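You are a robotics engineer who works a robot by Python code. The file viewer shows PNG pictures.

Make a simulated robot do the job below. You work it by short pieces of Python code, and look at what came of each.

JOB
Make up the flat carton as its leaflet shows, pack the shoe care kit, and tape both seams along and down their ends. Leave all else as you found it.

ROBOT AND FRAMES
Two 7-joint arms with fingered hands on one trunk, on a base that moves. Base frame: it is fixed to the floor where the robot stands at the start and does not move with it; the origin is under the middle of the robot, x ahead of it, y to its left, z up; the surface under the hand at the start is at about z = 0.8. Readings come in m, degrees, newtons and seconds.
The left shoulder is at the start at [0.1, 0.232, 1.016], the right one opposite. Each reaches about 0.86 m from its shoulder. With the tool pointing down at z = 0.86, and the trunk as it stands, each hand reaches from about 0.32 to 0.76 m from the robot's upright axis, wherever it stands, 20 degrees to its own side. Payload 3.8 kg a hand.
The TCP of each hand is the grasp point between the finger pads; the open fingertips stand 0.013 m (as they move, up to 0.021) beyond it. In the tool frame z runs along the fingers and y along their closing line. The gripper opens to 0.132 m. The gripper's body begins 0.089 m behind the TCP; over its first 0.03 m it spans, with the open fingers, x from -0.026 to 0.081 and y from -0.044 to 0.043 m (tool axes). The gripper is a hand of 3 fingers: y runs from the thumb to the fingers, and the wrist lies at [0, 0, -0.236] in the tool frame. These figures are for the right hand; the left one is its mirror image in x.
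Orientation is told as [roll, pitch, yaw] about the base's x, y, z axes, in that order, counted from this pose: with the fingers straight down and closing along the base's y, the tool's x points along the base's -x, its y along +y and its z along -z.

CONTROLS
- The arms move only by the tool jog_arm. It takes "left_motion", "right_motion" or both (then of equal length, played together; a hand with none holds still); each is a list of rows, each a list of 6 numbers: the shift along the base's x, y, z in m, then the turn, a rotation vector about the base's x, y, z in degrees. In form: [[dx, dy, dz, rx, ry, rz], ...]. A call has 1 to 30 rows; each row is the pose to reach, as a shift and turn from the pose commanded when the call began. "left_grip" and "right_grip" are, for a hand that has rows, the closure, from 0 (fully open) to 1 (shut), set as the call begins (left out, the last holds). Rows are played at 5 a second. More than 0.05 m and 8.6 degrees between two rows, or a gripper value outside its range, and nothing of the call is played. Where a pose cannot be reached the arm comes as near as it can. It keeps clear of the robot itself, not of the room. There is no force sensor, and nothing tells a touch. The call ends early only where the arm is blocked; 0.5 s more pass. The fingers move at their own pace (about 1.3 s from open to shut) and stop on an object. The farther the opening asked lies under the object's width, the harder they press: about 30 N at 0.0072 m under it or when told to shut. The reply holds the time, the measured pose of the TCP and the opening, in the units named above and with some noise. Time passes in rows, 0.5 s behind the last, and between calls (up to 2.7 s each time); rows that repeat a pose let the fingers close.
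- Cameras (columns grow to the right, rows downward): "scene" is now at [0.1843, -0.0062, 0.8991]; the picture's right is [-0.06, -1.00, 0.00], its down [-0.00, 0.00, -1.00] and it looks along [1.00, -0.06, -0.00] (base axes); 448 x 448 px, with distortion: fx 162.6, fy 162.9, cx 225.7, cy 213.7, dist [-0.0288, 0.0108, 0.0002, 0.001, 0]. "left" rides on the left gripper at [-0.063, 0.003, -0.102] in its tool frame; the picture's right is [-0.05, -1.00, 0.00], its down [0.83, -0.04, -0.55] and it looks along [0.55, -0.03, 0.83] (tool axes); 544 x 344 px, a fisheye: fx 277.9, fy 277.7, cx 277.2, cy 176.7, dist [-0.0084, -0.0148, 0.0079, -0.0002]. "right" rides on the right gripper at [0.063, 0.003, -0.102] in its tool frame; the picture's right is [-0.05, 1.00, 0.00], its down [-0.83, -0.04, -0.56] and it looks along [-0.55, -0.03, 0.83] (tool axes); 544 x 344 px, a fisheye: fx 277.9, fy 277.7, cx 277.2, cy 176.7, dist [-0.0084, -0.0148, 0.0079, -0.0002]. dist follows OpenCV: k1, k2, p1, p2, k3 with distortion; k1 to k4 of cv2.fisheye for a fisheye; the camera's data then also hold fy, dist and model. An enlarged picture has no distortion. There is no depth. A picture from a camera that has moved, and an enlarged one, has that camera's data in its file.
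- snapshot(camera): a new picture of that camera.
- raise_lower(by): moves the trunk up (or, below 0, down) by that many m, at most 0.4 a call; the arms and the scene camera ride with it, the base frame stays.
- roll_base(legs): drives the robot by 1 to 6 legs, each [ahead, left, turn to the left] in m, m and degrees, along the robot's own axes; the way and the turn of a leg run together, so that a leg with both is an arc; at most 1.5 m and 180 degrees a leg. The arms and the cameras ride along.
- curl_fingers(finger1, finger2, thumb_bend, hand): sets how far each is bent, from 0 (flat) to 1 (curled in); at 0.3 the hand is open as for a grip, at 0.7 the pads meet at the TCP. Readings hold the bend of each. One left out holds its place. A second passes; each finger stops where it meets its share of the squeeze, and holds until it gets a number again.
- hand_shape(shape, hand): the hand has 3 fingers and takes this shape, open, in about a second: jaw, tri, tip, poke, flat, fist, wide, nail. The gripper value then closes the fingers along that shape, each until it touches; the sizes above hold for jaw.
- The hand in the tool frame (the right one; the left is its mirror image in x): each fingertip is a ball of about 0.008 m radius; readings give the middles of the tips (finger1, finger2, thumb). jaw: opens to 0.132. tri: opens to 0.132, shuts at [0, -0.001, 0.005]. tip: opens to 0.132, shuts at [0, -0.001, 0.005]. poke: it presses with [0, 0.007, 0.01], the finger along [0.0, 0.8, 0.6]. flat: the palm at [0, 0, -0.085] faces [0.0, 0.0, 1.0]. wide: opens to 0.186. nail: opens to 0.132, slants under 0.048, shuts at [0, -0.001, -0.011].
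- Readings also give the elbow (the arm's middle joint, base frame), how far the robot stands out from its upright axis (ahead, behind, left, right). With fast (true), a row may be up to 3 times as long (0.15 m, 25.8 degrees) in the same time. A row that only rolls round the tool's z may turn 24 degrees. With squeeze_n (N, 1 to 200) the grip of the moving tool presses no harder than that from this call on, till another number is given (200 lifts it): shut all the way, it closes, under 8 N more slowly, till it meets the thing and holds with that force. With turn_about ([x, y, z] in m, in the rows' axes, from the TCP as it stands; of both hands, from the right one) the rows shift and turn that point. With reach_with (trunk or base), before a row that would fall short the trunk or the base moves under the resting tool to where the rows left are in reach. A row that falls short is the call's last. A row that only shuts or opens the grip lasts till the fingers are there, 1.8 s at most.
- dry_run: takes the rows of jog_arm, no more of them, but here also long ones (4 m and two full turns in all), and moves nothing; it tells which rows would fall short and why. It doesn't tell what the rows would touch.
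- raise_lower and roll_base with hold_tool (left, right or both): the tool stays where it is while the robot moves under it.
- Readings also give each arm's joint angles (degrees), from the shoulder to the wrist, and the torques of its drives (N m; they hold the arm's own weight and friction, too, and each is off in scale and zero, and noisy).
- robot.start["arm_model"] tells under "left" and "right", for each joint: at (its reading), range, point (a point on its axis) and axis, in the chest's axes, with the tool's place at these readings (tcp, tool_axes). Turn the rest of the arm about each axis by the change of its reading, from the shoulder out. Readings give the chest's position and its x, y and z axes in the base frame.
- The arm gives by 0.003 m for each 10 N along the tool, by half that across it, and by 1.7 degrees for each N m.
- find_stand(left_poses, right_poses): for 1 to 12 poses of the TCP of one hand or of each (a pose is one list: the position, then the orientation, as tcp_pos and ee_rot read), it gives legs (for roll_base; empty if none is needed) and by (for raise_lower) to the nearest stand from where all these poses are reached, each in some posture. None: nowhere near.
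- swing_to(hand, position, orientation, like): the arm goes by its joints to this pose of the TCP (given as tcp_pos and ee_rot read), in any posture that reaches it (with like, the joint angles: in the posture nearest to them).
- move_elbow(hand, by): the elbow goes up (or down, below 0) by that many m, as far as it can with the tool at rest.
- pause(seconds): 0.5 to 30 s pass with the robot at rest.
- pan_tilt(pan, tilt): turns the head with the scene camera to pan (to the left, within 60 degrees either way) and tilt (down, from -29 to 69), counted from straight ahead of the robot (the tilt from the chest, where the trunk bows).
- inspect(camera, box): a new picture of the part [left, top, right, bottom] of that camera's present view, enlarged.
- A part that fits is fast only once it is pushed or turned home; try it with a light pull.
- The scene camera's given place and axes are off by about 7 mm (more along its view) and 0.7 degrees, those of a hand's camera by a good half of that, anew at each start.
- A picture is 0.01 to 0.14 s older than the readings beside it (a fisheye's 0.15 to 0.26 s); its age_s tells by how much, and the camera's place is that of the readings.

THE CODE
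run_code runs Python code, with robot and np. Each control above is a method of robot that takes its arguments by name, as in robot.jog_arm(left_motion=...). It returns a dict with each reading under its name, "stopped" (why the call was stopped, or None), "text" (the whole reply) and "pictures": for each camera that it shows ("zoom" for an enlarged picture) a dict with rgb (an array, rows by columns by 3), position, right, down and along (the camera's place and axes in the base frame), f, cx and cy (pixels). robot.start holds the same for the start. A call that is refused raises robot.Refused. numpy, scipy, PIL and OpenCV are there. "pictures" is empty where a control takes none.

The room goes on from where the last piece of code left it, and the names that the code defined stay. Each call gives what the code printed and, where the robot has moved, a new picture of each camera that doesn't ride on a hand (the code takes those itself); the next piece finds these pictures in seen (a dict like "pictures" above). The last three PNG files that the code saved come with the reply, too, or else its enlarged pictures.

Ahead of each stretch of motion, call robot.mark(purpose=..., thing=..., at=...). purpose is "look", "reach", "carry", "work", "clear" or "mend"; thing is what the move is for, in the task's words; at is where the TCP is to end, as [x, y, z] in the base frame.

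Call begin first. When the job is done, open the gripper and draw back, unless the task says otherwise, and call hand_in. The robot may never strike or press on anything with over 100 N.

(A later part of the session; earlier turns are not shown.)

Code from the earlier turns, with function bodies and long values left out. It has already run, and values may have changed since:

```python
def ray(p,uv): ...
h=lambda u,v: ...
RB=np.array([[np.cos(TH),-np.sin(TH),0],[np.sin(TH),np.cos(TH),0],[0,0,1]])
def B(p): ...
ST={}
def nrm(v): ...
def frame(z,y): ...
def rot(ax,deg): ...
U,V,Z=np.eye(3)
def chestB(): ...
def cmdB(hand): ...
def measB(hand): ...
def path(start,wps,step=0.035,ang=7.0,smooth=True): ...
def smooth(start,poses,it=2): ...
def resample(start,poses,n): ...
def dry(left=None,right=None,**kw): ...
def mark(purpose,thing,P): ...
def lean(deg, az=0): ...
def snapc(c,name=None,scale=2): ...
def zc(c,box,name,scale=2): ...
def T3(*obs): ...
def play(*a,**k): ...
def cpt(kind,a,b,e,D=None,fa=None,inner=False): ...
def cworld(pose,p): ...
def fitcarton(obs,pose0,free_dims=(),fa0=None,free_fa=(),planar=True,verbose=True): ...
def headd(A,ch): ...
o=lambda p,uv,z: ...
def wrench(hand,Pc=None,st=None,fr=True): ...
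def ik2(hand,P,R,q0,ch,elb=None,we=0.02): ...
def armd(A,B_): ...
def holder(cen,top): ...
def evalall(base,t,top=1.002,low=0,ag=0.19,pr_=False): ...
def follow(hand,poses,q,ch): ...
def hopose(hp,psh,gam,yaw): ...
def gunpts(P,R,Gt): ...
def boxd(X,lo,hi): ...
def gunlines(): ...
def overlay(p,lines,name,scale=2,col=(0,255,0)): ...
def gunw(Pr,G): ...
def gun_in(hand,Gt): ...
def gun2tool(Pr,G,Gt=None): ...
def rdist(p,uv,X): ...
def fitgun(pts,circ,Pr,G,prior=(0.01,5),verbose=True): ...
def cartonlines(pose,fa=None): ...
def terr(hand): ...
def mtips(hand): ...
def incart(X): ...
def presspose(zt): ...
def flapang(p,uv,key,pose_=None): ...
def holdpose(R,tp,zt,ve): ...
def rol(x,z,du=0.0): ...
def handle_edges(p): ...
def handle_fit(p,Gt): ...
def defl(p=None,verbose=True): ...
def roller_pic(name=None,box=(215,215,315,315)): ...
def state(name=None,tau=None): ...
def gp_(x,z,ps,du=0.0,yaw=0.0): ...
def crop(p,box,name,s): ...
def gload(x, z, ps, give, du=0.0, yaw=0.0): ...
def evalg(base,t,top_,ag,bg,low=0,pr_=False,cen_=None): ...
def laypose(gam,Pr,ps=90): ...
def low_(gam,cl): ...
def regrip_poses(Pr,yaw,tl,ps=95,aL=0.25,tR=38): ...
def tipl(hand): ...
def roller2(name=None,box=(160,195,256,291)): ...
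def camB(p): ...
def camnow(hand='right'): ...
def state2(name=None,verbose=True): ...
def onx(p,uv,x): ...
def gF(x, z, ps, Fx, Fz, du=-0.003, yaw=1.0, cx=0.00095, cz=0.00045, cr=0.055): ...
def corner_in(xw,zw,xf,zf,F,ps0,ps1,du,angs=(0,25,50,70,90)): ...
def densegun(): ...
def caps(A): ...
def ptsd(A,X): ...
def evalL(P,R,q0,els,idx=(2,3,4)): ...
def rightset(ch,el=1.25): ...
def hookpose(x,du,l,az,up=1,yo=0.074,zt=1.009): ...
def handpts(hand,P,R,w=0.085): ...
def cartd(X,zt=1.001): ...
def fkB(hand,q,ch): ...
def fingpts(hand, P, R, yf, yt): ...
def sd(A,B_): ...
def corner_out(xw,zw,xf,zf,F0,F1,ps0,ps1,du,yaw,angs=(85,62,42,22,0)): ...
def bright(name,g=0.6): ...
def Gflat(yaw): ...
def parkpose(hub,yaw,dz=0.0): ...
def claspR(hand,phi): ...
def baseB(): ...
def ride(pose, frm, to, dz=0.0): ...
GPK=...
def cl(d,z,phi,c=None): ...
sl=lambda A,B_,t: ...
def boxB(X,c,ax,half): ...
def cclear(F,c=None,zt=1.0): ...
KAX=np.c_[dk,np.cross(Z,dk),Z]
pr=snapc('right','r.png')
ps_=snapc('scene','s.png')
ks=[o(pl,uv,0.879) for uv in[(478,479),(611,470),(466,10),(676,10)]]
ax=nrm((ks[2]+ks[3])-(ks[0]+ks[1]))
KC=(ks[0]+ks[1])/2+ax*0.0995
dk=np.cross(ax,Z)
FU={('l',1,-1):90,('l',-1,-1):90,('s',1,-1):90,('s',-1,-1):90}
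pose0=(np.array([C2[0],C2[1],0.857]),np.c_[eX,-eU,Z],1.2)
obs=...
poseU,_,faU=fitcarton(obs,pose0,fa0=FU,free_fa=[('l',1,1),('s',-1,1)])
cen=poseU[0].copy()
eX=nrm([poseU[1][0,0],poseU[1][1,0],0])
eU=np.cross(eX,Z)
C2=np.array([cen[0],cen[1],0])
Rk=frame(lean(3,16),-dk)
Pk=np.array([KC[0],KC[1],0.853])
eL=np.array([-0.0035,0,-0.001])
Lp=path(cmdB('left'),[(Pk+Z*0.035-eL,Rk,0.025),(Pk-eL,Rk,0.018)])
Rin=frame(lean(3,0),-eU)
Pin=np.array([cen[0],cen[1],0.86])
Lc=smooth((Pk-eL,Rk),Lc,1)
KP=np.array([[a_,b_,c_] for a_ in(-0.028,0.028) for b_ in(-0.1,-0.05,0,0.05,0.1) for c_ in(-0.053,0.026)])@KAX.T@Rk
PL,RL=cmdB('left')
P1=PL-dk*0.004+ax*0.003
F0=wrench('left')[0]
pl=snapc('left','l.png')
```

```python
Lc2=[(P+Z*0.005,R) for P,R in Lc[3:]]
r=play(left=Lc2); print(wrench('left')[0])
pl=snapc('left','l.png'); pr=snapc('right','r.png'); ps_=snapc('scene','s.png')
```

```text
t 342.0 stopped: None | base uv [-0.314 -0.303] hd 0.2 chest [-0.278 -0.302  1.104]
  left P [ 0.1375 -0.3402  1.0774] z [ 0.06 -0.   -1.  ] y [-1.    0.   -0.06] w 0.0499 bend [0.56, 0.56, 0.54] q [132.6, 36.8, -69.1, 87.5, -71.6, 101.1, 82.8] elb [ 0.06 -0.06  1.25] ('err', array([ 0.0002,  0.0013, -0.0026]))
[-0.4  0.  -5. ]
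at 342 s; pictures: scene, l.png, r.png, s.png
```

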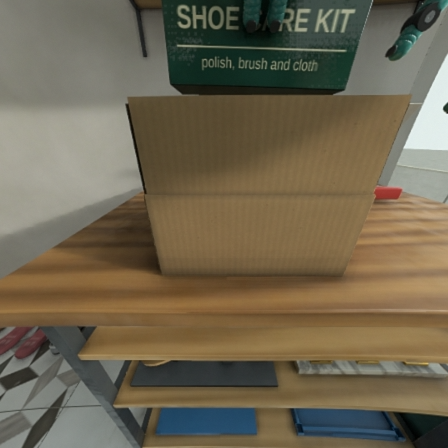

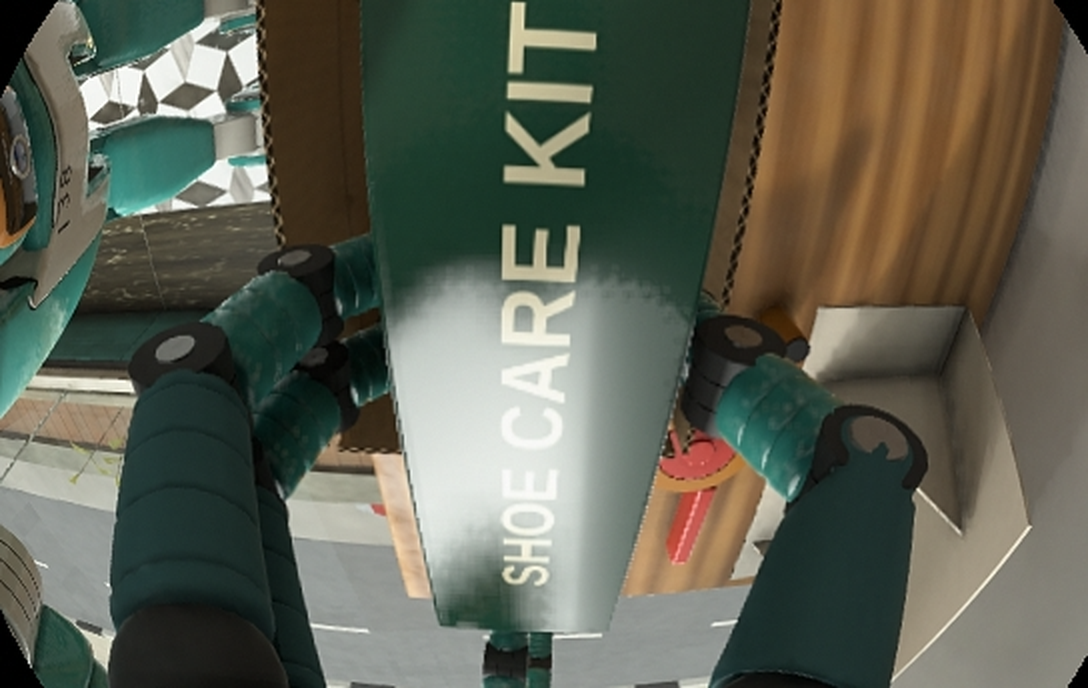

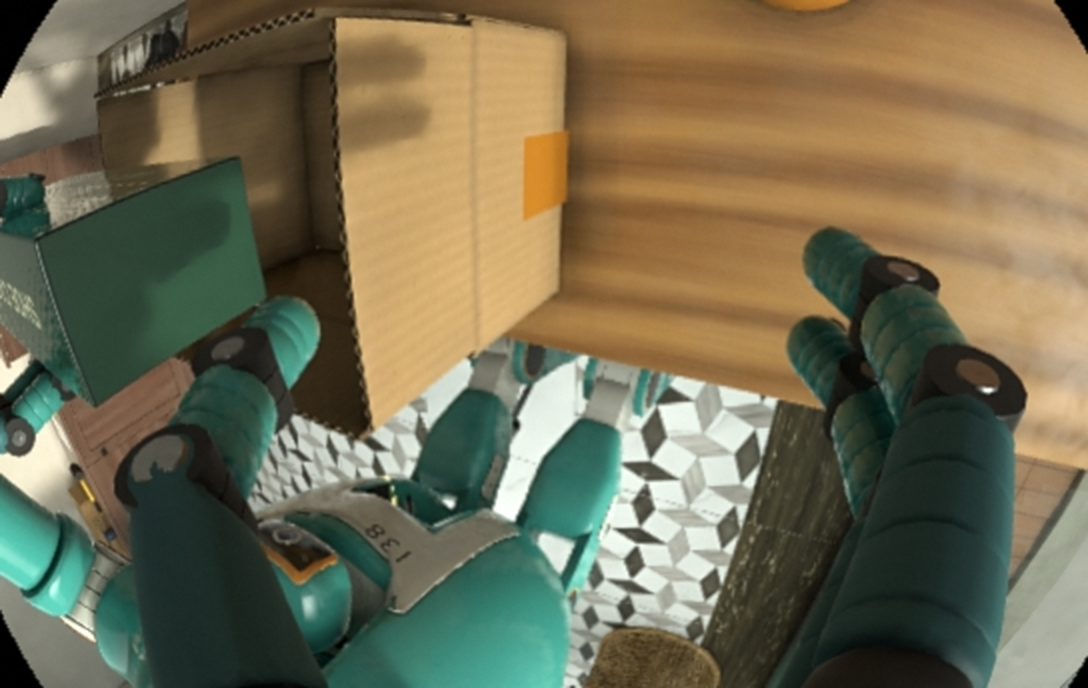

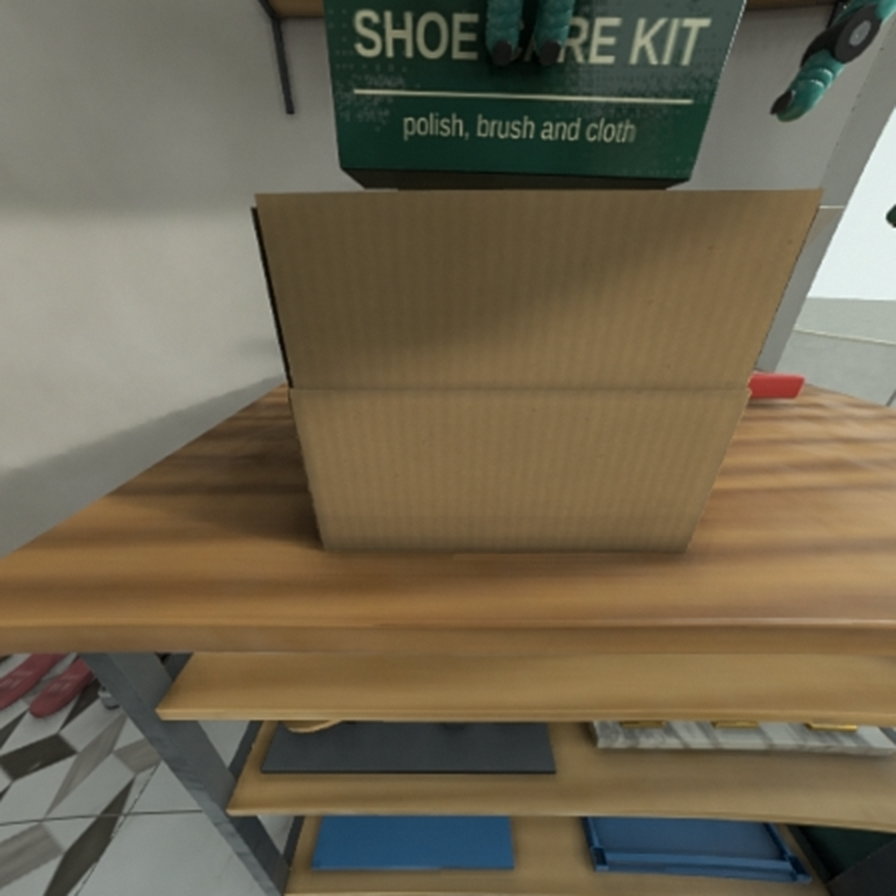

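```python
c1=T3((ps_,(692,180)),(pr,(267,299))); print(c1,incart(c1[0]))
def onu(p,uv,du):
    o_=incart(B(p['position']))[0]; d=(RB.T@ray(p,h(*uv))[0])@np.c_[eU,eX,Z]; return (o_+d*(du-o_[0])/d[0]).round(4)
du_=incart(c1[0])[0,0]; print(onu(ps_,(341,168),du_),onu(ps_,(692,180),du_),onx(pr,(238,157),incart(c1[0])[0,1]),onx(pr,(95,404),incart(c1[0])[0,1]),onx(pr,(38,238),incart(c1[0])[0,1]),incart(measB('left')[0]))
```

```text
(array([ 0.1218, -0.4453,  1.0215]), 0.0008) [[-0.01502822 -0.10383329  1.0215    ]]
[-0.015   0.1043  1.0268] [-0.015  -0.1044  1.0209] [ 0.0379 -0.1038  1.0259] [-0.0185 -0.1038  1.0976] [ 0.0336 -0.1038  1.0999] [[1.62426457e-04 1.29879417e-03 1.07740000e+00]]
at 342 s; pictures: none, as the robot has not moved
```

```python
Rin2=rot(eU,-1.3)@frame(lean(0,0),-eU); Pin=np.array([cen[0]-0.003,cen[1],0.862])
Lp=path(cmdB('left'),[(Pin+Z*0.16,Rin2,0.03),(Pin+Z*0.03,Rin2,0.035),(Pin+Z*0.006,Rin2,0.013),(Pin-Z*0.001,Rin2,0.007)])
mark('carry','shoe care kit',Pin)
r=play(left=Lp); print(wrench('left')[0])
pl=snapc('left','l.png'); pr=snapc('right','r.png')
```

```text
t 344.2 stopped: None | base uv [-0.314 -0.303] hd 0.2 chest [-0.278 -0.301  1.102]
  left P [ 0.1354 -0.3399  0.8648] z [ 0.01 -0.03 -1.  ] y [-1.    0.01 -0.01] w 0.05 bend [0.56, 0.56, 0.54] q [113.5, 34.6, -80.2, 97.7, -87.7, 82.4, 86.8] elb [ 0.09 -0.04  1.13] ('err', array([0.001 , 0.0017, 0.0038]))
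[-1.7  2.3 10.7]
at 344 s; pictures: scene, l.png, r.png
```

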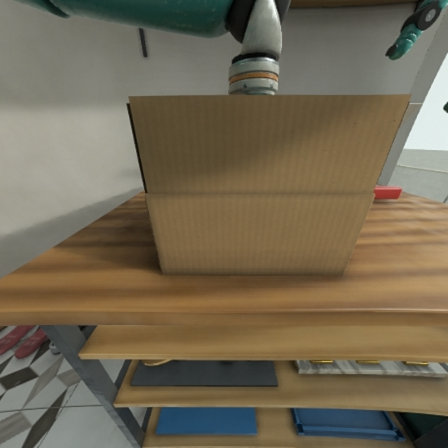

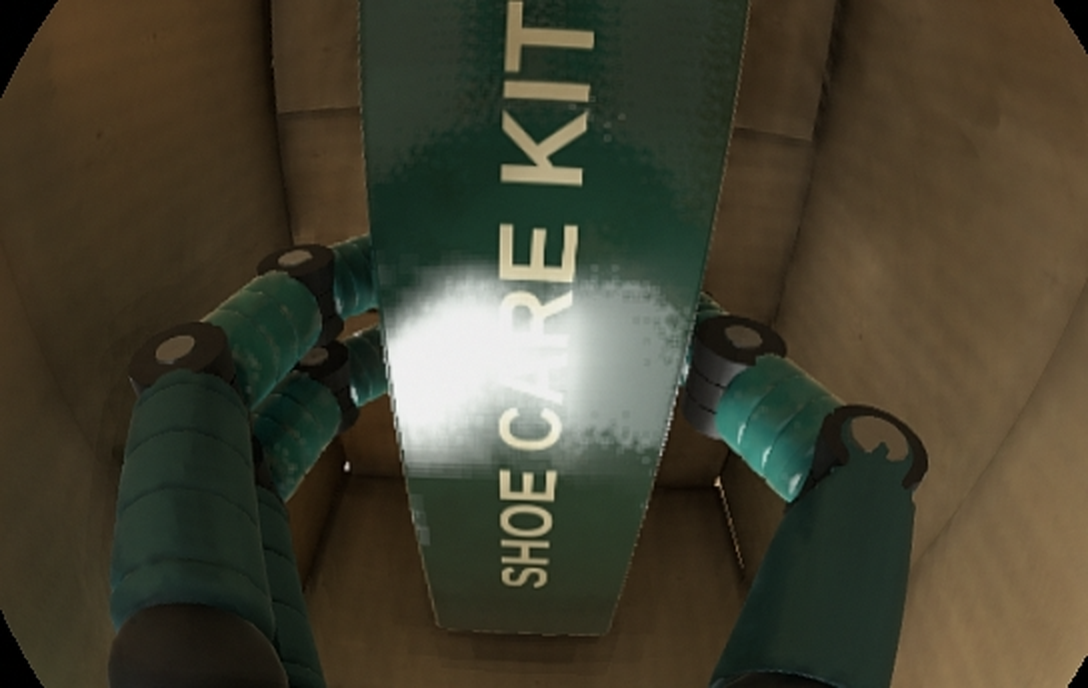

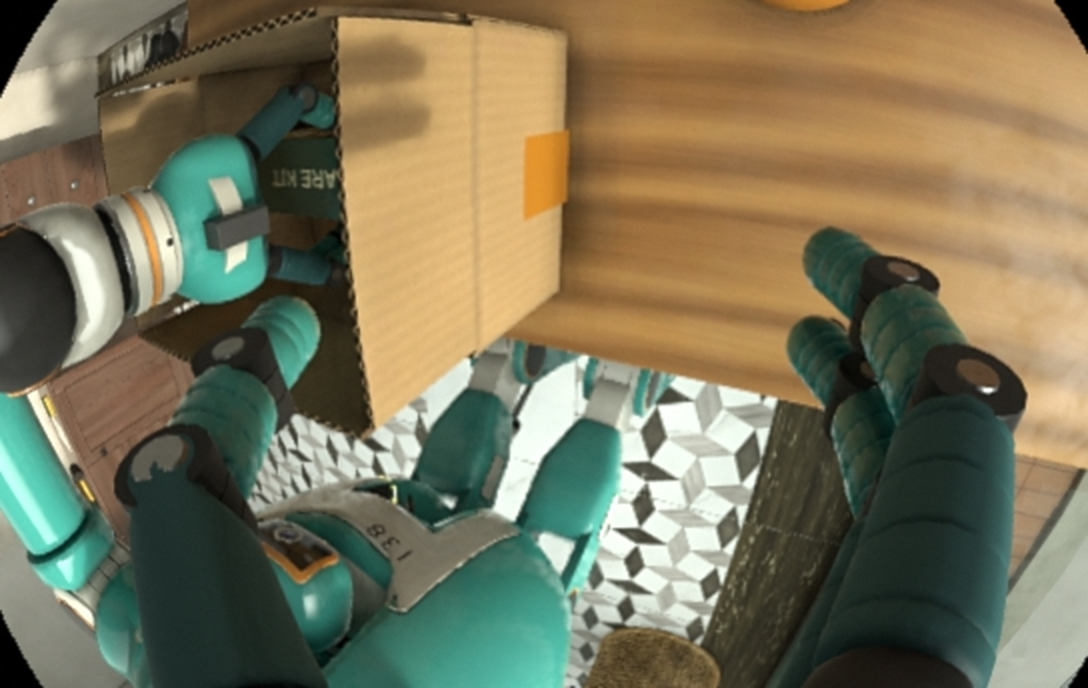

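```python
PL,RL=cmdB('left')
mark('clear','shoe care kit',PL+Z*0.17)
r=play(left=[(PL+Z*0.004,RL)]*2,lg=0.62,squeeze_n=200)
print(ST['left_fingertips'])
Rf=frame(-eX*np.sin(np.radians(30))-Z*np.cos(np.radians(30)),-eU)
tpl=np.array([[-0.012,0.043,0.005],[0.012,0.043,0.005],[0,-0.044,0.004]])
def foldL(th,rho=0.06,gap=0.0):
    t=np.radians(th); n=eX*np.cos(t)+Z*np.sin(t); d=-eX*np.sin(t)+Z*np.cos(t); T=tpl@Rf.T
    return (rol(0.121,0.911)+d*(rho-T.mean(0)@d)+n*(0.011+gap-(T@n).min()),Rf)
P0=cmdB('left')
Lout=path(P0,[(rol(0.0,0.93),RL,0.03),(rol(0.005,1.02),RL,0.04),(rol(0.07,1.045),sl(RL,Rf,0.5),0.04),(rol(0.145,1.035),Rf,0.04),(foldL(0,0.064,0.016)[0],Rf,0.03)]); Lout=smooth(P0,Lout,1)
Lf=[foldL(t,0.064-t*0.00008) for t in(0,18,38,58,76,90,100)]
for P,R in Lout+Lf: print(incart(P)[0].round(3),end=' ')
Rd=frame(lean(4,0),-eX); Rd8=rot(eU,8)@Rd; print(Rd8[:,2])
PR,RR=cmdB('right')
Rp=path((PR,RR),[(rol(-0.16,1.05),sl(RR,Rd8,0.5),0.02),(rol(-0.095,1.035),Rd8,0.02),(rol(-0.074,0.982),Rd8,0.02)]); Rp=smooth((PR,RR),Rp,1)
LL=Lout+Lf; n0=8; RRp=[(PR,RR)]*n0+resample((PR,RR),Rp,len(LL)-n0)
print([round(sd(fingpts('left',*a_,0.043,0.043),fingpts('right',*b_,0.072,0.072)),3) for a_,b_ in zip(LL,RRp)])
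dry(left=LL,right=RRp)
```

```text
t 345.0 stopped: None | base uv [-0.314 -0.303] hd 0.2 chest [-0.278 -0.301  1.102]
  left P [ 0.1362 -0.3399  0.8634] z [ 0.01 -0.02 -1.  ] y [-1.    0.01 -0.01] w 0.0584 bend [0.53, 0.53, 0.51] q [113.5, 34.7, -80.2, 97.7, -87.5, 82.6, 86.7] elb [ 0.09 -0.04  1.13] ('err', array([ 0.0018,  0.0017, -0.0016]))
[[-0.0122, 0.0376, 0.0044], [0.0122, 0.0371, 0.005], [0.0001, -0.0391, 0.0042]]
[-0.002 -0.     0.887] [-0.001 -0.     0.908] [-0.     0.     0.932] [0.    0.002 0.96 ] [0.    0.003 0.99 ] [-0.     0.01   1.015] [-0.     0.027  1.028] [0.    0.048 1.037] [0.    0.071 1.042] [-0.     0.095  1.042] [-0.     0.12   1.038] [-0.     0.141  1.029] [-0.     0.153  1.007] [0.    0.161 0.979] [-0.     0.145  0.979] [0.    0.122 0.98 ] [-0.     0.098  0.973] [0.    0.079 0.956] [0.    0.071 0.943] [-0.     0.067  0.932] [-0.     0.065  0.924] [ 0.07045997  0.13882886 -0.98780663]
[np.float64(0.114), np.float64(0.11), np.float64(0.104), np.float64(0.103), np.float64(0.108), np.float64(0.123), np.float64(0.15), np.float64(0.183), np.float64(0.191), np.float64(0.2), np.float64(0.21), np.float64(0.218), np.float64(0.22), np.float64(0.22), np.float64(0.191), np.float64(0.156), np.float64(0.124), np.float64(0.1), np.float64(0.084), np.float64(0.075), np.float64(0.069)]
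every row is in reach
left fingertips at the last pose, as now bent (base frame): [[0.459, -0.066, 0.913], [0.46, -0.087, 0.925], [0.541, -0.066, 0.92]]
right fingertips at the last pose, as now bent (base frame): [[0.537, -0.266, 0.966], [0.513, -0.269, 0.964], [0.509, -0.142, 0.984]]
at 345 s; pictures: scene
```

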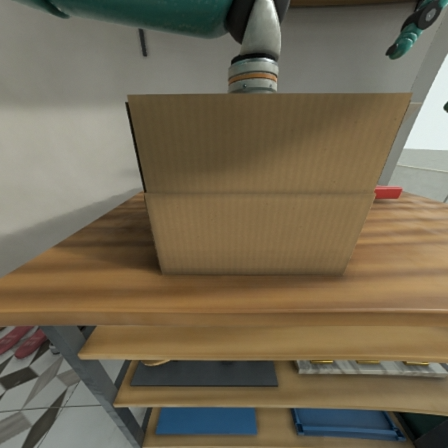

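```python
mark('work','carton short flaps',LL[-1][0])
r=play(left=LL,right=RRp,rg=0.03)
print(incart(mtips('left')).round(4),incart(mtips('right')).round(4),wrench('left')[0],wrench('right')[0])
pl=snapc('left','l.png'); pr=snapc('right','r.png')
```

```text
t 349.7 stopped: None | base uv [-0.314 -0.303] hd 0.2 chest [-0.279 -0.302  1.103]
  left P [ 0.1367 -0.276   0.9253] z [ 0.   -0.5  -0.87] y [-1.    0.01 -0.01] w 0.0713 bend [0.49, 0.49, 0.49] q [98.1, 62.5, -63.3, 115.7, -80.3, 64.7, 73.2] elb [0.03 0.12 1.11] ('err', array([-0.001 ,  0.0007,  0.0013]))
  right P [ 0.136  -0.4128  0.9808] z [ 0.07  0.14 -0.99] y [ 0.   -0.99 -0.14] w 0.1292 bend [0.31, 0.31, 0.31] q [99.6, 61.3, -49.0, 116.2, -82.9, 98.3, -11.7] elb [ 0.03 -0.72  1.12] ('err', array([-0.001 ,  0.0027, -0.0012]))
[[-0.044   0.0732  0.9141]
 [-0.0436  0.0524  0.9262]
 [ 0.0434  0.0633  0.9224]] [[ 0.011  -0.1424  0.9659]
 [-0.0124 -0.1421  0.9642]
 [-0.0021  0.0018  0.987 ]] [-1.1  3.   1.1] [-0.  -0.6  0.1]
at 350 s; pictures: scene, l.png, r.png
```

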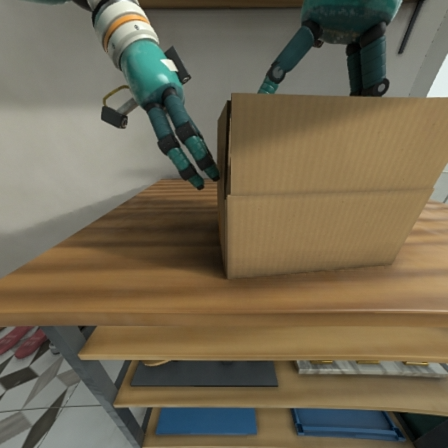

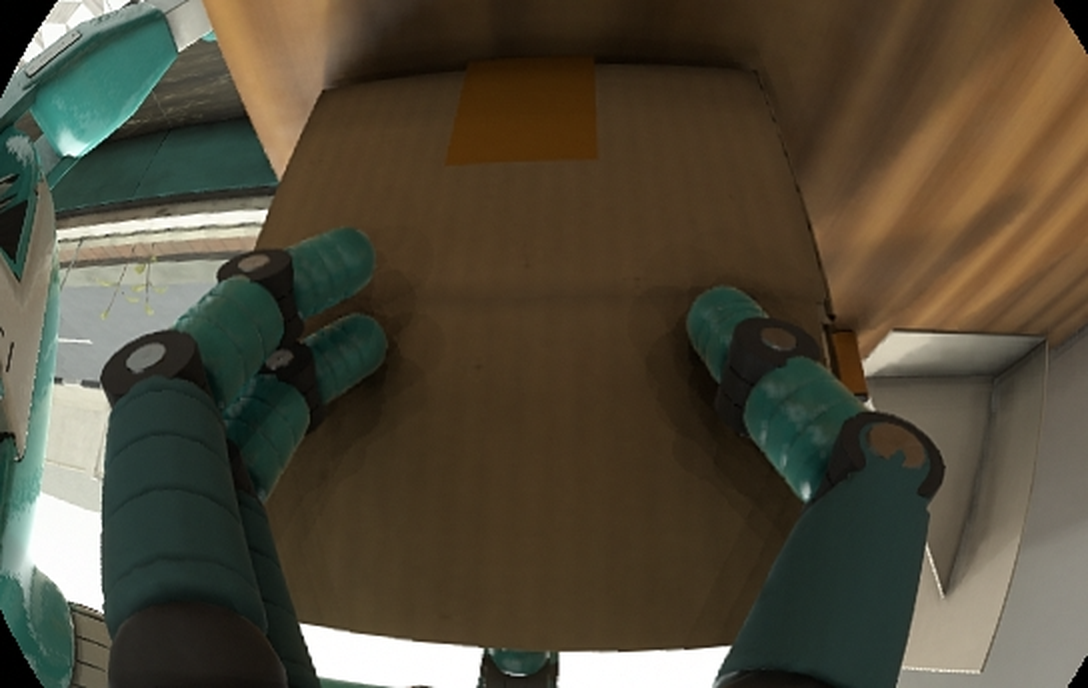

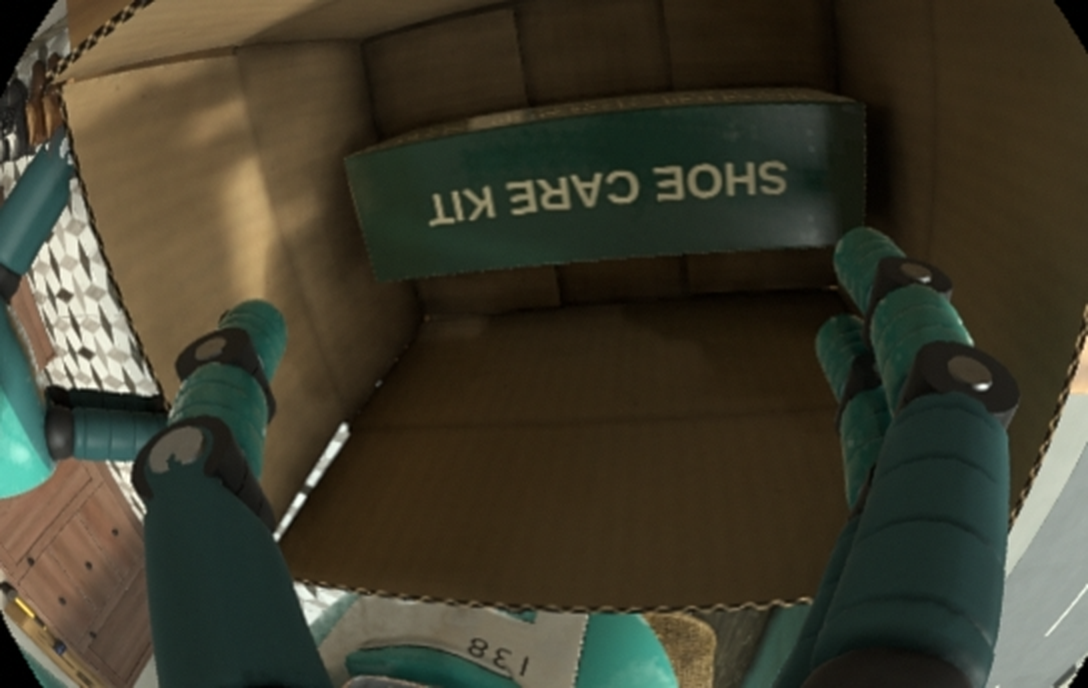

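```python
ps_=snapc('scene','s.png')
def bright2(name,g=0.6): bright(name,g)
plz=zc('left',[360,100,500,240],'lz.png'); bright('lz.png')
```

```text
at 350 s; pictures: s.png, lz.png
```

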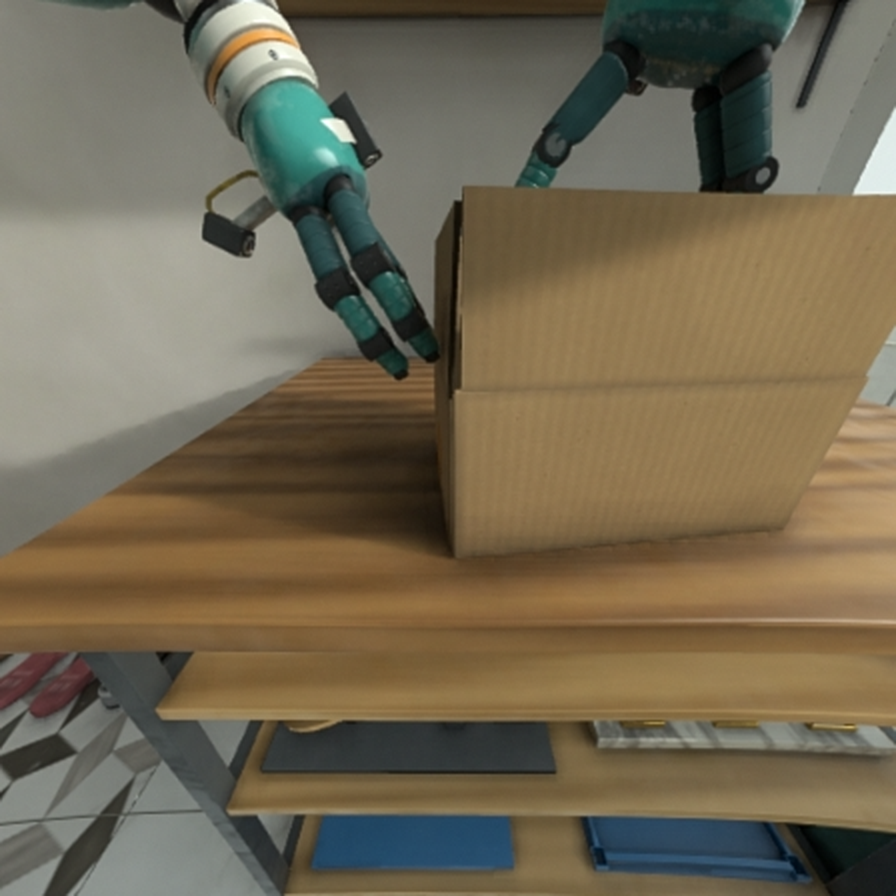

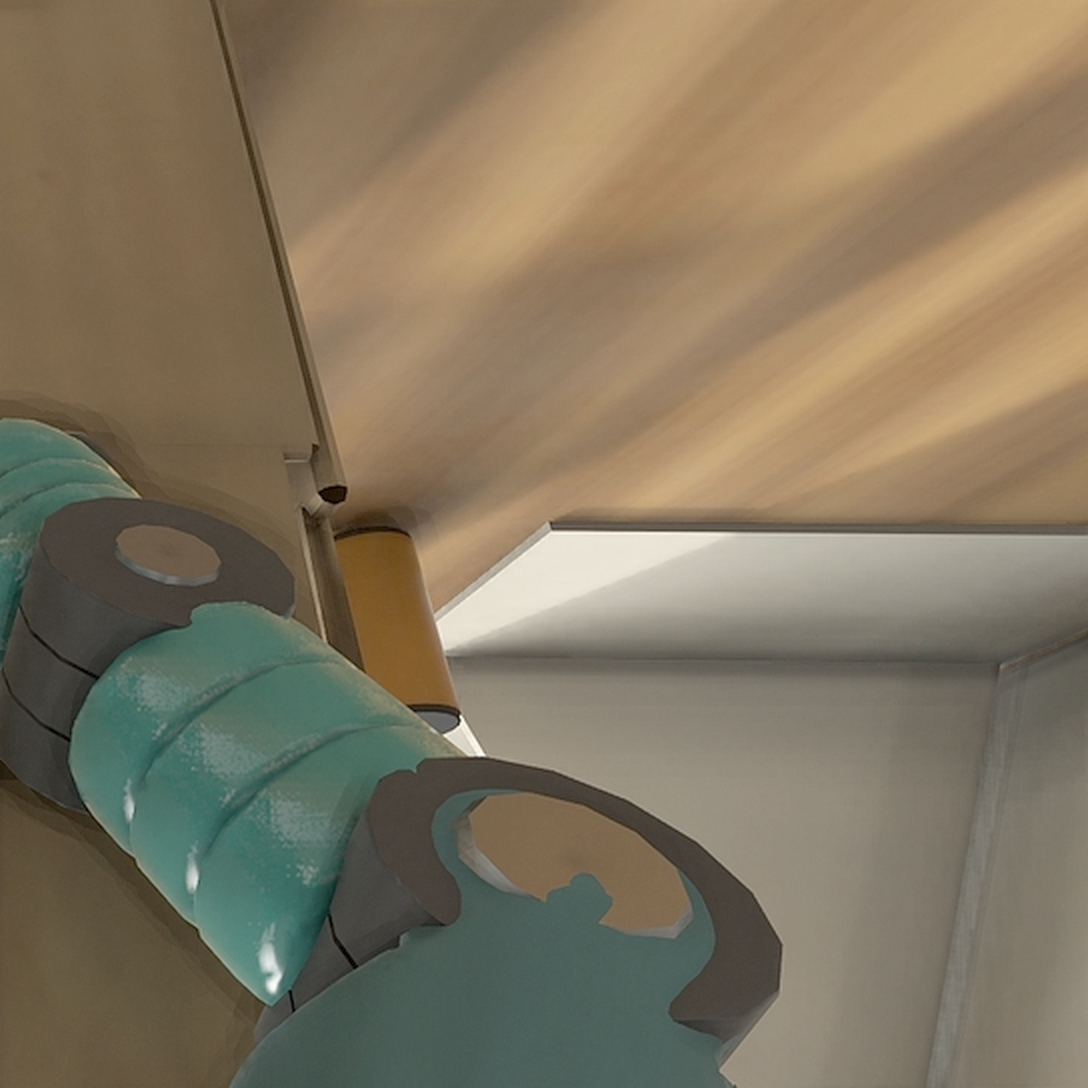

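```python
obs=[(ps_,(456,558),('l',1,1,-1)),(ps_,(786,528),('l',1,-1,-1)),(ps_,(454,393),('l',1,1,1)),(ps_,(867,378),('l',1,-1,1)),(ps_,(462,186),('l',1,1,2)),
(pl,(322,92),('l',1,1,-1)),(pl,(759,70),('l',-1,1,-1)),(pl,(834,314),('l',-1,1,1))]
pose0=(np.array([0.15,-0.42,0.8577]),rot(Z,8)@poseU[1],1.5)
poseU,_,faU=fitcarton(obs,pose0,fa0=FU,free_fa=[('l',1,1)])
print('far right corner',cworld(poseU,cpt('l',-1,-1,-1)).round(3),'roller top',o(plz,(436,719),0.858).round(4),GPK[0].round(4))
print('leaflet corners',o(plz,(551,523),0.803).round(4),o(pl,(1048,340),0.803).round(4))
overlay(pr,cartonlines(poseU,faU),'r.png')
```

```text
c [ 0.1436 -0.4169  0.8576] rot [-0.1  0.  -1.7] X [-0.105  0.994 -0.   ] shear 0.4 {} {('l', 1, -1): 90, ('l', -1, -1): 90, ('s', 1, -1): 90, ('s', -1, -1): 90, ('l', 1, 1): 1} res mm [0.8 0.7 1.1 0.8 0.8 1.6 1.7 0.7]
far right corner [ 0.244 -0.53   0.801] roller top [ 0.3628 -0.4864  0.858 ] [ 0.3595 -0.4932  0.832 ]
leaflet corners [ 0.405  -0.4822  0.803 ] [ 0.6078 -0.4777  0.803 ]
at 350 s; pictures: r.png
```

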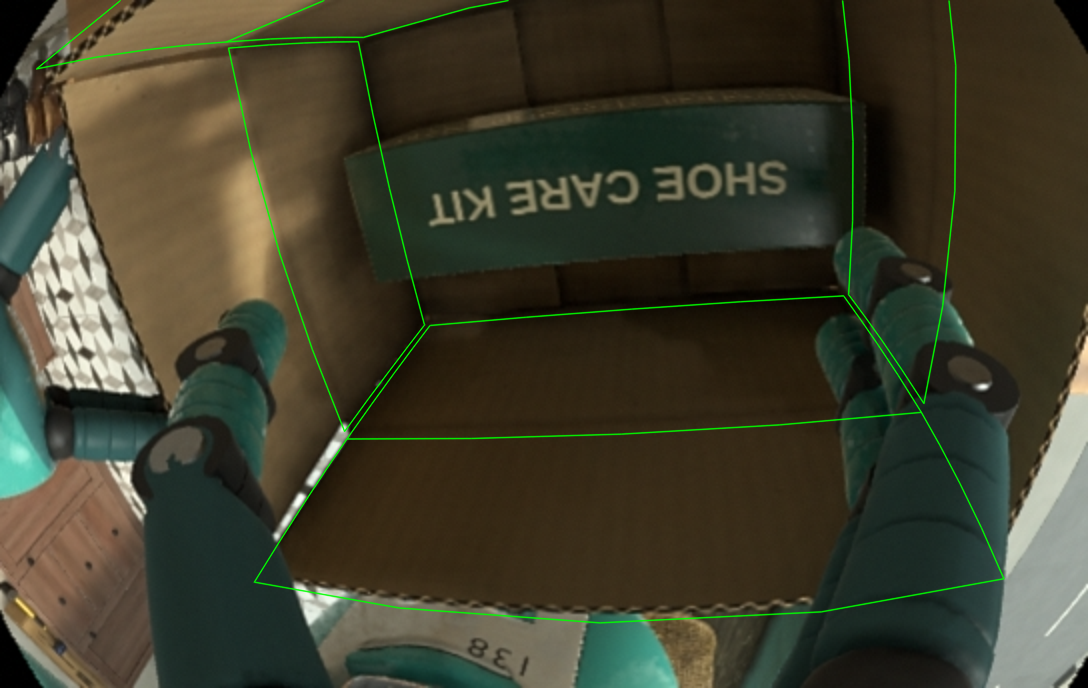

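```python
PR,RR=cmdB('right'); PL,RL=cmdB('left')
Rd=frame(lean(4,0),-V); Rd8=rot(U,8)@Rd
vT=-0.133+0.118-0.083
Rp=path((PR,RR),[(np.array([0.134,-0.398,0.94]),Rd,0.022),(np.array([0.134,-0.375,0.938]),Rd,0.012),(np.array([0.139,vT-0.015,0.938]),Rd,0.026),(np.array([0.139,vT,0.938]),Rd,0.015)])
Rf=frame(-V*np.sin(np.radians(30))-Z*np.cos(np.radians(30)),-U)
Lend_=np.array([0.139,-0.133+0.175,0.985])
Lp=[]
for i,(P,R) in enumerate(Rp):
    t=min(1,(i+1)/4); Lp.append((np.array([PL[0]*(1-t)+0.139*t,max(PL[1]+0.012*(i+1),P[1]+Lend_[1]-vT) if i>=3 else PL[1]+0.014*(i+1),PL[2]*(1-t)+0.985*t]),Rf))
Lp=smooth((PL,RL),Lp,1)
print(len(Rp),[round(sd(fingpts('left',*a_,0.043,0.043),fingpts('right',*b_,0.072,0.072)),3) for a_,b_ in zip(Lp,Rp)])
print([ (round(a_[0][1],3),round(b_[0][1],3)) for a_,b_ in zip(Lp,Rp)])
dry(left=Lp,right=Rp)
ch=chestB(); sR=ik2('right',*Rp[-1],ST['right_joint angles'],ch); print(sR['q'],headd(sR['A'],ch),sR['A']['el'])
```

```text
17 [np.float64(0.064), np.float64(0.061), np.float64(0.064), np.float64(0.064), np.float64(0.064), np.float64(0.056), np.float64(0.051), np.float64(0.049), np.float64(0.05), np.float64(0.05), np.float64(0.05), np.float64(0.05), np.float64(0.051), np.float64(0.051), np.float64(0.051), np.float64(0.05), np.float64(0.051)]
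[(np.float64(-0.263), np.float64(-0.41)), (np.float64(-0.249), np.float64(-0.404)), (np.float64(-0.237), np.float64(-0.398)), (np.float64(-0.227), np.float64(-0.386)), (np.float64(-0.217), np.float64(-0.375)), (np.float64(-0.203), np.float64(-0.351)), (np.float64(-0.186), np.float64(-0.327)), (np.float64(-0.164), np.float64(-0.304)), (np.float64(-0.14), np.float64(-0.28)), (np.float64(-0.116), np.float64(-0.256)), (np.float64(-0.092), np.float64(-0.232)), (np.float64(-0.068), np.float64(-0.208)), (np.float64(-0.044), np.float64(-0.184)), (np.float64(-0.021), np.float64(-0.161)), (np.float64(0.003), np.float64(-0.137)), (np.float64(0.025), np.float64(-0.113)), (np.float64(0.042), np.float64(-0.098))]
every row is in reach
left fingertips at the last pose, as now bent (base frame): [[0.416, 0.25, 0.974], [0.419, 0.228, 0.985], [0.505, 0.251, 0.981]]
right fingertips at the last pose, as now bent (base frame): [[0.499, 0.04, 0.931], [0.476, 0.037, 0.929], [0.468, 0.182, 0.932]]
[131.   6. -83.  60. -77.  86.  -9.] 0.09250318133586384 [ 0.0469808  -0.38723702  1.1849143 ]
at 350 s; pictures: scene
```

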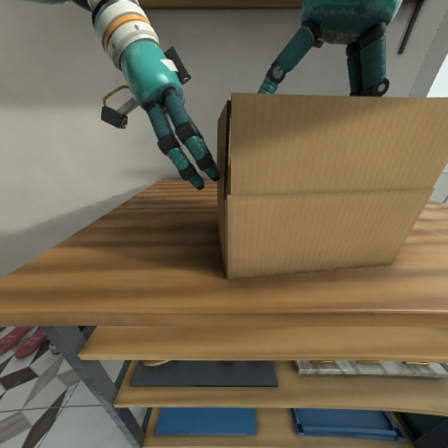

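```python
mark('mend','carton',Rp[-1][0])
r=play(left=Lp,right=Rp,lg=0.95)
print(ST['left_fingertips'],mtips('right').round(4),wrench('left')[0],wrench('right')[0])
pl=snapc('left','l.png'); pr=snapc('right','r.png'); ps_=snapc('scene','s.png')
```

```text
t 353.6 stopped: None | base uv [-0.314 -0.303] hd 0.2 chest [-0.279 -0.303  1.104]
  left P [0.138  0.0425 0.9842] z [ 0.   -0.5  -0.86] y [-1.  0. -0.] w 0.0095 bend [0.68, 0.68, 0.67] q [80.6, 103.7, -53.0, 100.1, -47.6, 79.8, 17.7] elb [-0.15  0.24  1.18] ('err', array([-0.001 ,  0.0005, -0.0008]))
  right P [ 0.1385 -0.0968  0.9364] z [ 0.07  0.   -1.  ] y [ 0. -1.  0.] w 0.1276 bend [0.31, 0.31, 0.32] q [122.3, 3.6, -68.0, 59.7, -92.9, 95.4, -8.3] elb [ 0.05 -0.39  1.14] ('err', array([-0.0005,  0.0012, -0.0016]))
[[-0.0123, 0.0118, 0.0042], [0.0121, 0.0116, 0.0046], [-0.0007, -0.0141, 0.0045]] [[ 0.15   -0.1694  0.9318]
 [ 0.1266 -0.1692  0.9301]
 [ 0.1378 -0.0235  0.9322]] [0.  0.  0.8] [-0.5 -1.5  4.2]
at 354 s; pictures: scene, l.png, r.png, s.png
```

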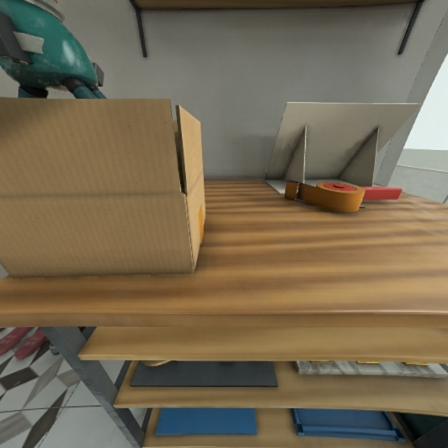

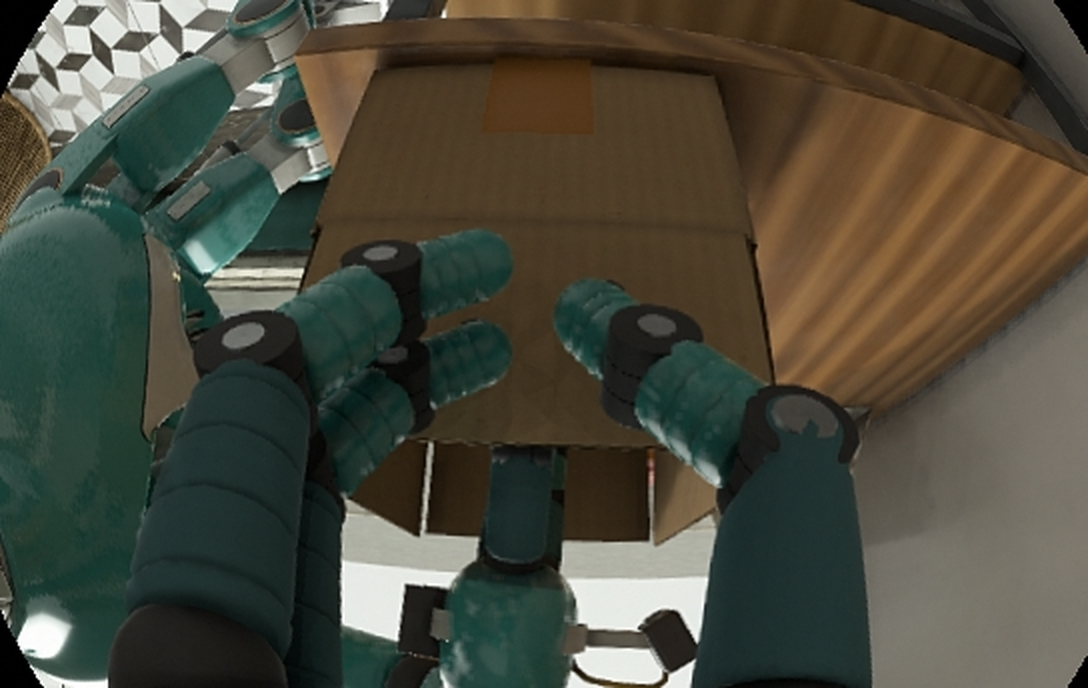

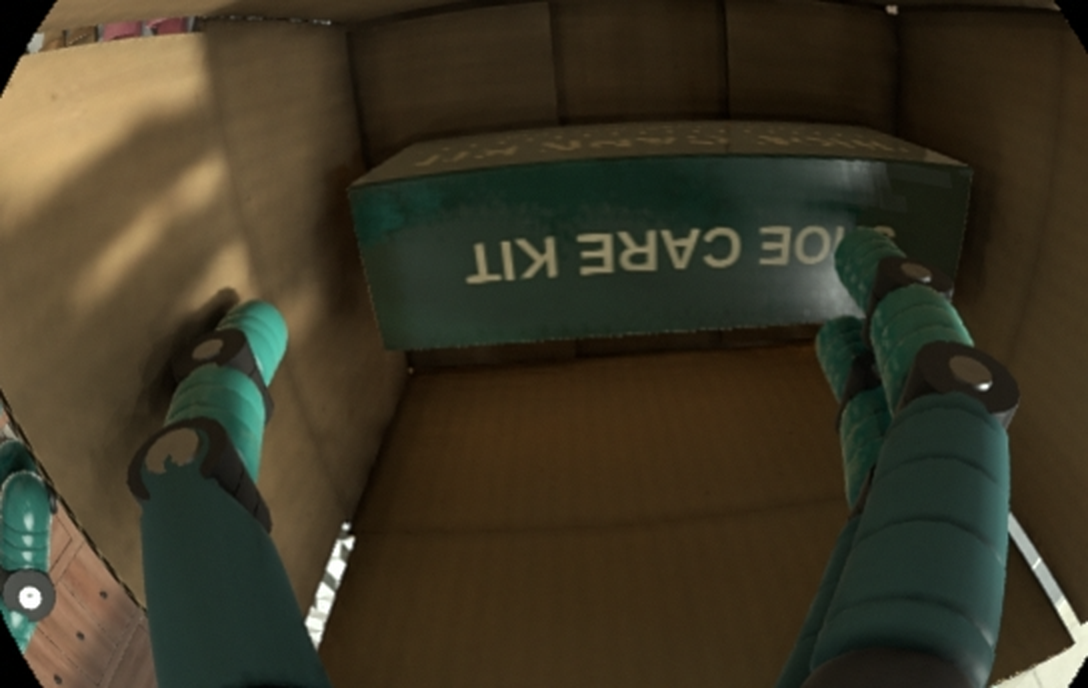

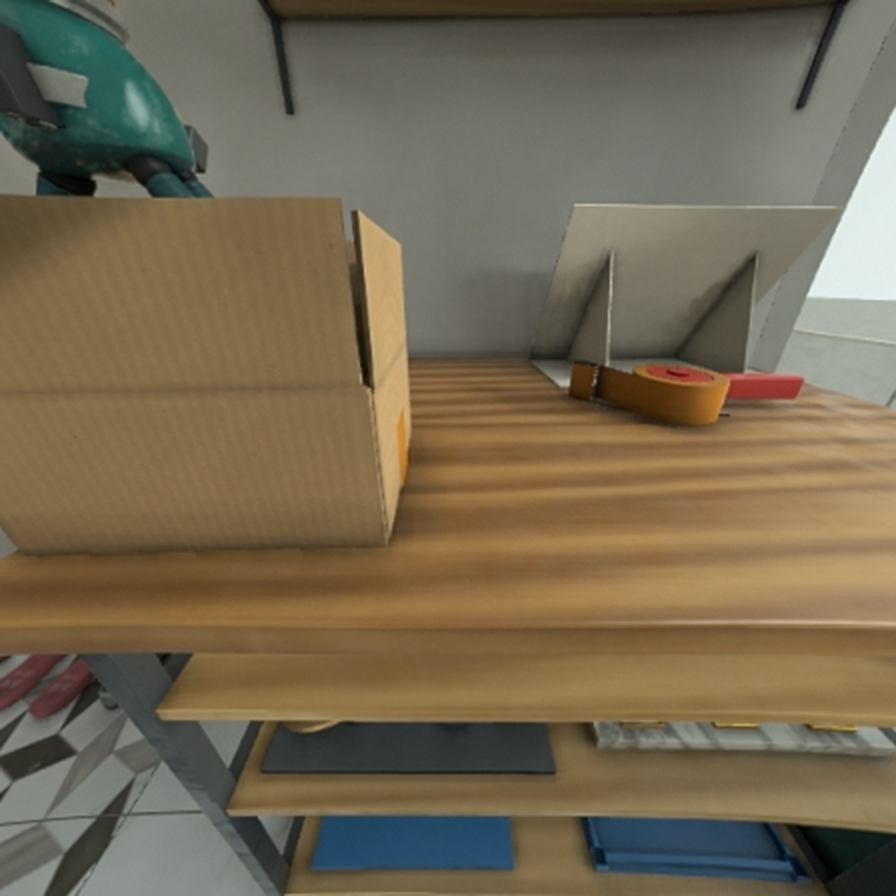

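```python
obs=[(ps_,(21,554),('l',1,1,-1)),(ps_,(387,545),('l',1,-1,-1)),(ps_,(372,389),('l',1,-1,1)),(ps_,(341,198),('l',1,-1,2)),(ps_,(357,210),('s',-1,1,2)),(ps_,(403,246),('s',-1,-1,2)),(ps_,(411,440),('l',-1,-1,-1)),
(pl,(374,73),('l',1,1,-1)),(pl,(716,76),('l',-1,1,-1)),(pl,(757,243),('l',-1,1,1)),(pl,(312,232),('l',1,1,1)),(pl,(420,536),('l',1,-1,2)),(pl,(655,545),('l',-1,-1,2))]
pose0=(np.array([0.139,-0.133,0.8577]),np.c_[V,-U,Z],1.0)
poseU,_,faU=fitcarton(obs,pose0,fa0=FU,free_fa=[('l',1,1),('l',-1,1),('s',-1,1)])
cen=poseU[0].copy(); eX=nrm([poseU[1][0,0],poseU[1][1,0],0]); eU=np.cross(eX,Z); CAX=np.c_[eU,eX,Z]; C2=np.array([cen[0],cen[1],0])
print([cworld(poseU,cpt('l',a_,b_,-1)).round(3).tolist() for a_ in(1,-1) for b_ in(1,-1)])
Rf=frame(-eX*np.sin(np.radians(30))-Z*np.cos(np.radians(30)),-eU); tpl=np.array(ST['left_fingertips'])
Rd=frame(lean(4,0),-eX); tpr=np.array(ST['right_fingertips'])
def foldR(th,rho,tilt,gap=0.0):
    t=np.radians(th); n=-eX*np.cos(t)+Z*np.sin(t); d=eX*np.sin(t)+Z*np.cos(t); R=rot(eU,tilt)@Rd; T=tpr[:2]@R.T
    return (rol(-0.121,0.911,0.004)+d*(rho-T.mean(0)@d)+n*(0.011+gap-(T@n).min()),R)
PR,RR=cmdB('right'); PL,RL=cmdB('left')
Ra=path((PR,RR),[(PR-eX*0.012+Z*0.045,RR,0.03),(rol(-0.02,1.032),rot(eU,4)@Rd,0.035),(rol(-0.078,1.03),rot(eU,8)@Rd,0.03),(foldR(0,0.06,8,0.010)[0],rot(eU,8)@Rd,0.025)]); Ra=smooth((PR,RR),Ra,1)
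La=resample((PL,RL),[foldL(0,0.066,0.010)],len(Ra))
thL=[0,12,26,42,58,72,84,92]; thR=[-2,2,12,26,42,56,68,78]
Lf=[foldL(t,0.066-0.012*t/92) for t in thL]; Rf_=[foldR(t,0.06-0.004*t/78,8-3*t/78) for t in thR]
for a_,b_ in zip(La+Lf,Ra+Rf_):
    F=fingpts('right',*b_,0.072,0.072); print(incart(a_[0])[0].round(3),'R fingers',incart(b_[0]+b_[1]@tpr[0])[0].round(3),'thumb',incart(b_[0]+b_[1]@tpr[2])[0].round(3),'gap %.3f'%sd(fingpts('left',*a_,0.012,0.012),F))
```

```text
c [ 0.1384 -0.1349  0.857 ] rot [0.1 0.1 1.7] X [-0.029  1.     0.001] shear 0.7 {} {('l', 1, -1): 90, ('l', -1, -1): 90, ('s', 1, -1): 90, ('s', -1, -1): 90, ('l', 1, 1): 2, ('l', -1, 1): 0, ('s', -1, 1): 0} res mm [1.2 1.5 1.3 1.7 0.8 0.6 5.5 4.2 1.5 0.9 0.2 1.7 0.9]
[[0.047, -0.014, 0.801], [0.054, -0.258, 0.801], [0.222, -0.011, 0.8], [0.229, -0.255, 0.8]]
[0.005 0.174 0.984] R fingers [ 0.011 -0.042  0.956] thumb [0.003 0.104 0.956] gap 0.037
[0.004 0.171 0.984] R fingers [ 0.011 -0.052  0.978] thumb [0.003 0.094 0.98 ] gap 0.046
[0.004 0.169 0.983] R fingers [ 0.011 -0.07   1.   ] thumb [1.000e-03 7.600e-02 1.006e+00] gap 0.068
[0.003 0.166 0.983] R fingers [ 0.011 -0.094  1.016] thumb [-0.     0.052  1.026] gap 0.095
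[0.002 0.163 0.982] R fingers [ 0.011 -0.121  1.019] thumb [-0.     0.024  1.034] gap 0.121
[0.001 0.16  0.982] R fingers [ 0.012 -0.141  1.011] thumb [0.    0.003 1.03 ] gap 0.137
[0.001 0.158 0.981] R fingers [ 0.013 -0.146  0.994] thumb [ 2.000e-03 -1.000e-03  1.014e+00] gap 0.135
[-0.     0.155  0.981] R fingers [ 0.015 -0.143  0.972] thumb [0.004 0.002 0.992] gap 0.125
[-0.     0.145  0.981] R fingers [ 0.015 -0.135  0.972] thumb [0.004 0.01  0.992] gap 0.107
[0.    0.129 0.982] R fingers [ 0.015 -0.13   0.972] thumb [0.004 0.014 0.992] gap 0.088
[0.    0.112 0.979] R fingers [ 0.015 -0.12   0.972] thumb [0.004 0.025 0.992] gap 0.061
[0.    0.094 0.97 ] R fingers [ 0.015 -0.106  0.97 ] thumb [0.004 0.039 0.988] gap 0.032
[0.    0.08  0.956] R fingers [ 0.015 -0.091  0.963] thumb [0.004 0.054 0.979] gap 0.014
[-0.     0.073  0.945] R fingers [ 0.015 -0.08   0.954] thumb [0.004 0.065 0.969] gap 0.008
[0.    0.07  0.936] R fingers [ 0.015 -0.073  0.944] thumb [0.004 0.072 0.958] gap 0.003
[-0.     0.068  0.93 ] R fingers [ 0.015 -0.069  0.935] thumb [0.004 0.076 0.948] gap 0.000
at 354 s; pictures: none, as the robot has not moved
```

```python
Lf=[foldL(t,r_) for t,r_ in((0,.066),(12,.066),(26,.062),(42,.054),(58,.044),(72,.036),(78,.032))]
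Rf45=rot(eX,4)@frame(-eX*np.sin(np.radians(45))-Z*np.cos(np.radians(45)),-eU)
Lf+=[(Lf[-1][0]+eX*0.018+Z*0.012,sl(Rf,Rf45,0.33)),(rol(0.14,0.965),sl(Rf,Rf45,0.66)),(rol(0.155,0.99),Rf45)]
Rf_=[foldR(t,r_,tl) for t,r_,tl in((-2,.06,8),(2,.06,8),(12,.06,8),(26,.06,7.5),(42,.059,7),(56,.057,6),(68,.055,5),(78,.053,3),(87,.051,1),(93,.05,0))]
print([round(sd(fingpts('left',*a_,0.012,0.012),fingpts('right',*b_,0.072,0.072)),3) for a_,b_ in zip(Lf,Rf_)])
print(incart(Rf_[-1][0]+tpr@Rf_[-1][1].T).round(4))
d_=dry(left=La+Lf,right=Ra+Rf_)
if d_['text'].startswith('every'):
    mark('work','carton short flaps',Rf_[-1][0])
    r=play(left=La+Lf,right=Ra+Rf_)
    print(incart(mtips('right')).round(4),wrench('left')[0],wrench('right')[0])
    pl=snapc('left','l.png'); pr=snapc('right','r.png'); ps_=snapc('scene','s.png')
```

```text
[np.float64(0.107), np.float64(0.087), np.float64(0.062), np.float64(0.039), np.float64(0.026), np.float64(0.019), np.float64(0.011), np.float64(0.012), np.float64(0.036), np.float64(0.059)]
[[ 0.0154 -0.0706  0.9211]
 [-0.008  -0.0703  0.9194]
 [ 0.0035  0.0753  0.9212]]
every row is in reach
left fingertips at the last pose, as now bent (base frame): [[0.444, 0.228, 0.978], [0.448, 0.211, 0.995], [0.472, 0.224, 0.986]]
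right fingertips at the last pose, as now bent (base frame): [[0.509, 0.006, 0.919], [0.486, 0.002, 0.916], [0.474, 0.147, 0.919]]
t 358.3 stopped: None | base uv [-0.314 -0.303] hd 0.2 chest [-0.278 -0.302  1.101]
  left P [0.1324 0.0173 0.9904] z [-0.03 -0.71 -0.7 ] y [-1.   -0.03  0.07] w 0.0105 bend [0.67, 0.67, 0.67] q [77.2, 104.1, -55.1, 97.4, -31.6, 76.7, 11.6] elb [-0.15  0.24  1.18] ('err', array([-0.0015, -0.0027,  0.0004]))
  right P [ 0.1429 -0.1321  0.9277] z [ 0.07  0.01 -1.  ] y [ 0.03 -1.   -0.01] w 0.1276 bend [0.32, 0.32, 0.31] q [120.8, 11.1, -70.4, 70.4, -91.3, 93.7, -6.8] elb [ 0.07 -0.43  1.14] ('err', array([0.0005, 0.0007, 0.0021]))
[[ 0.0164 -0.0685  0.9222]
 [-0.0066 -0.0682  0.9206]
 [ 0.0037  0.0741  0.9237]] [ 0.2  0.2 -0. ] [-0.6 -2.3 12.3]
at 359 s; pictures: scene, l.png, r.png, s.png
```

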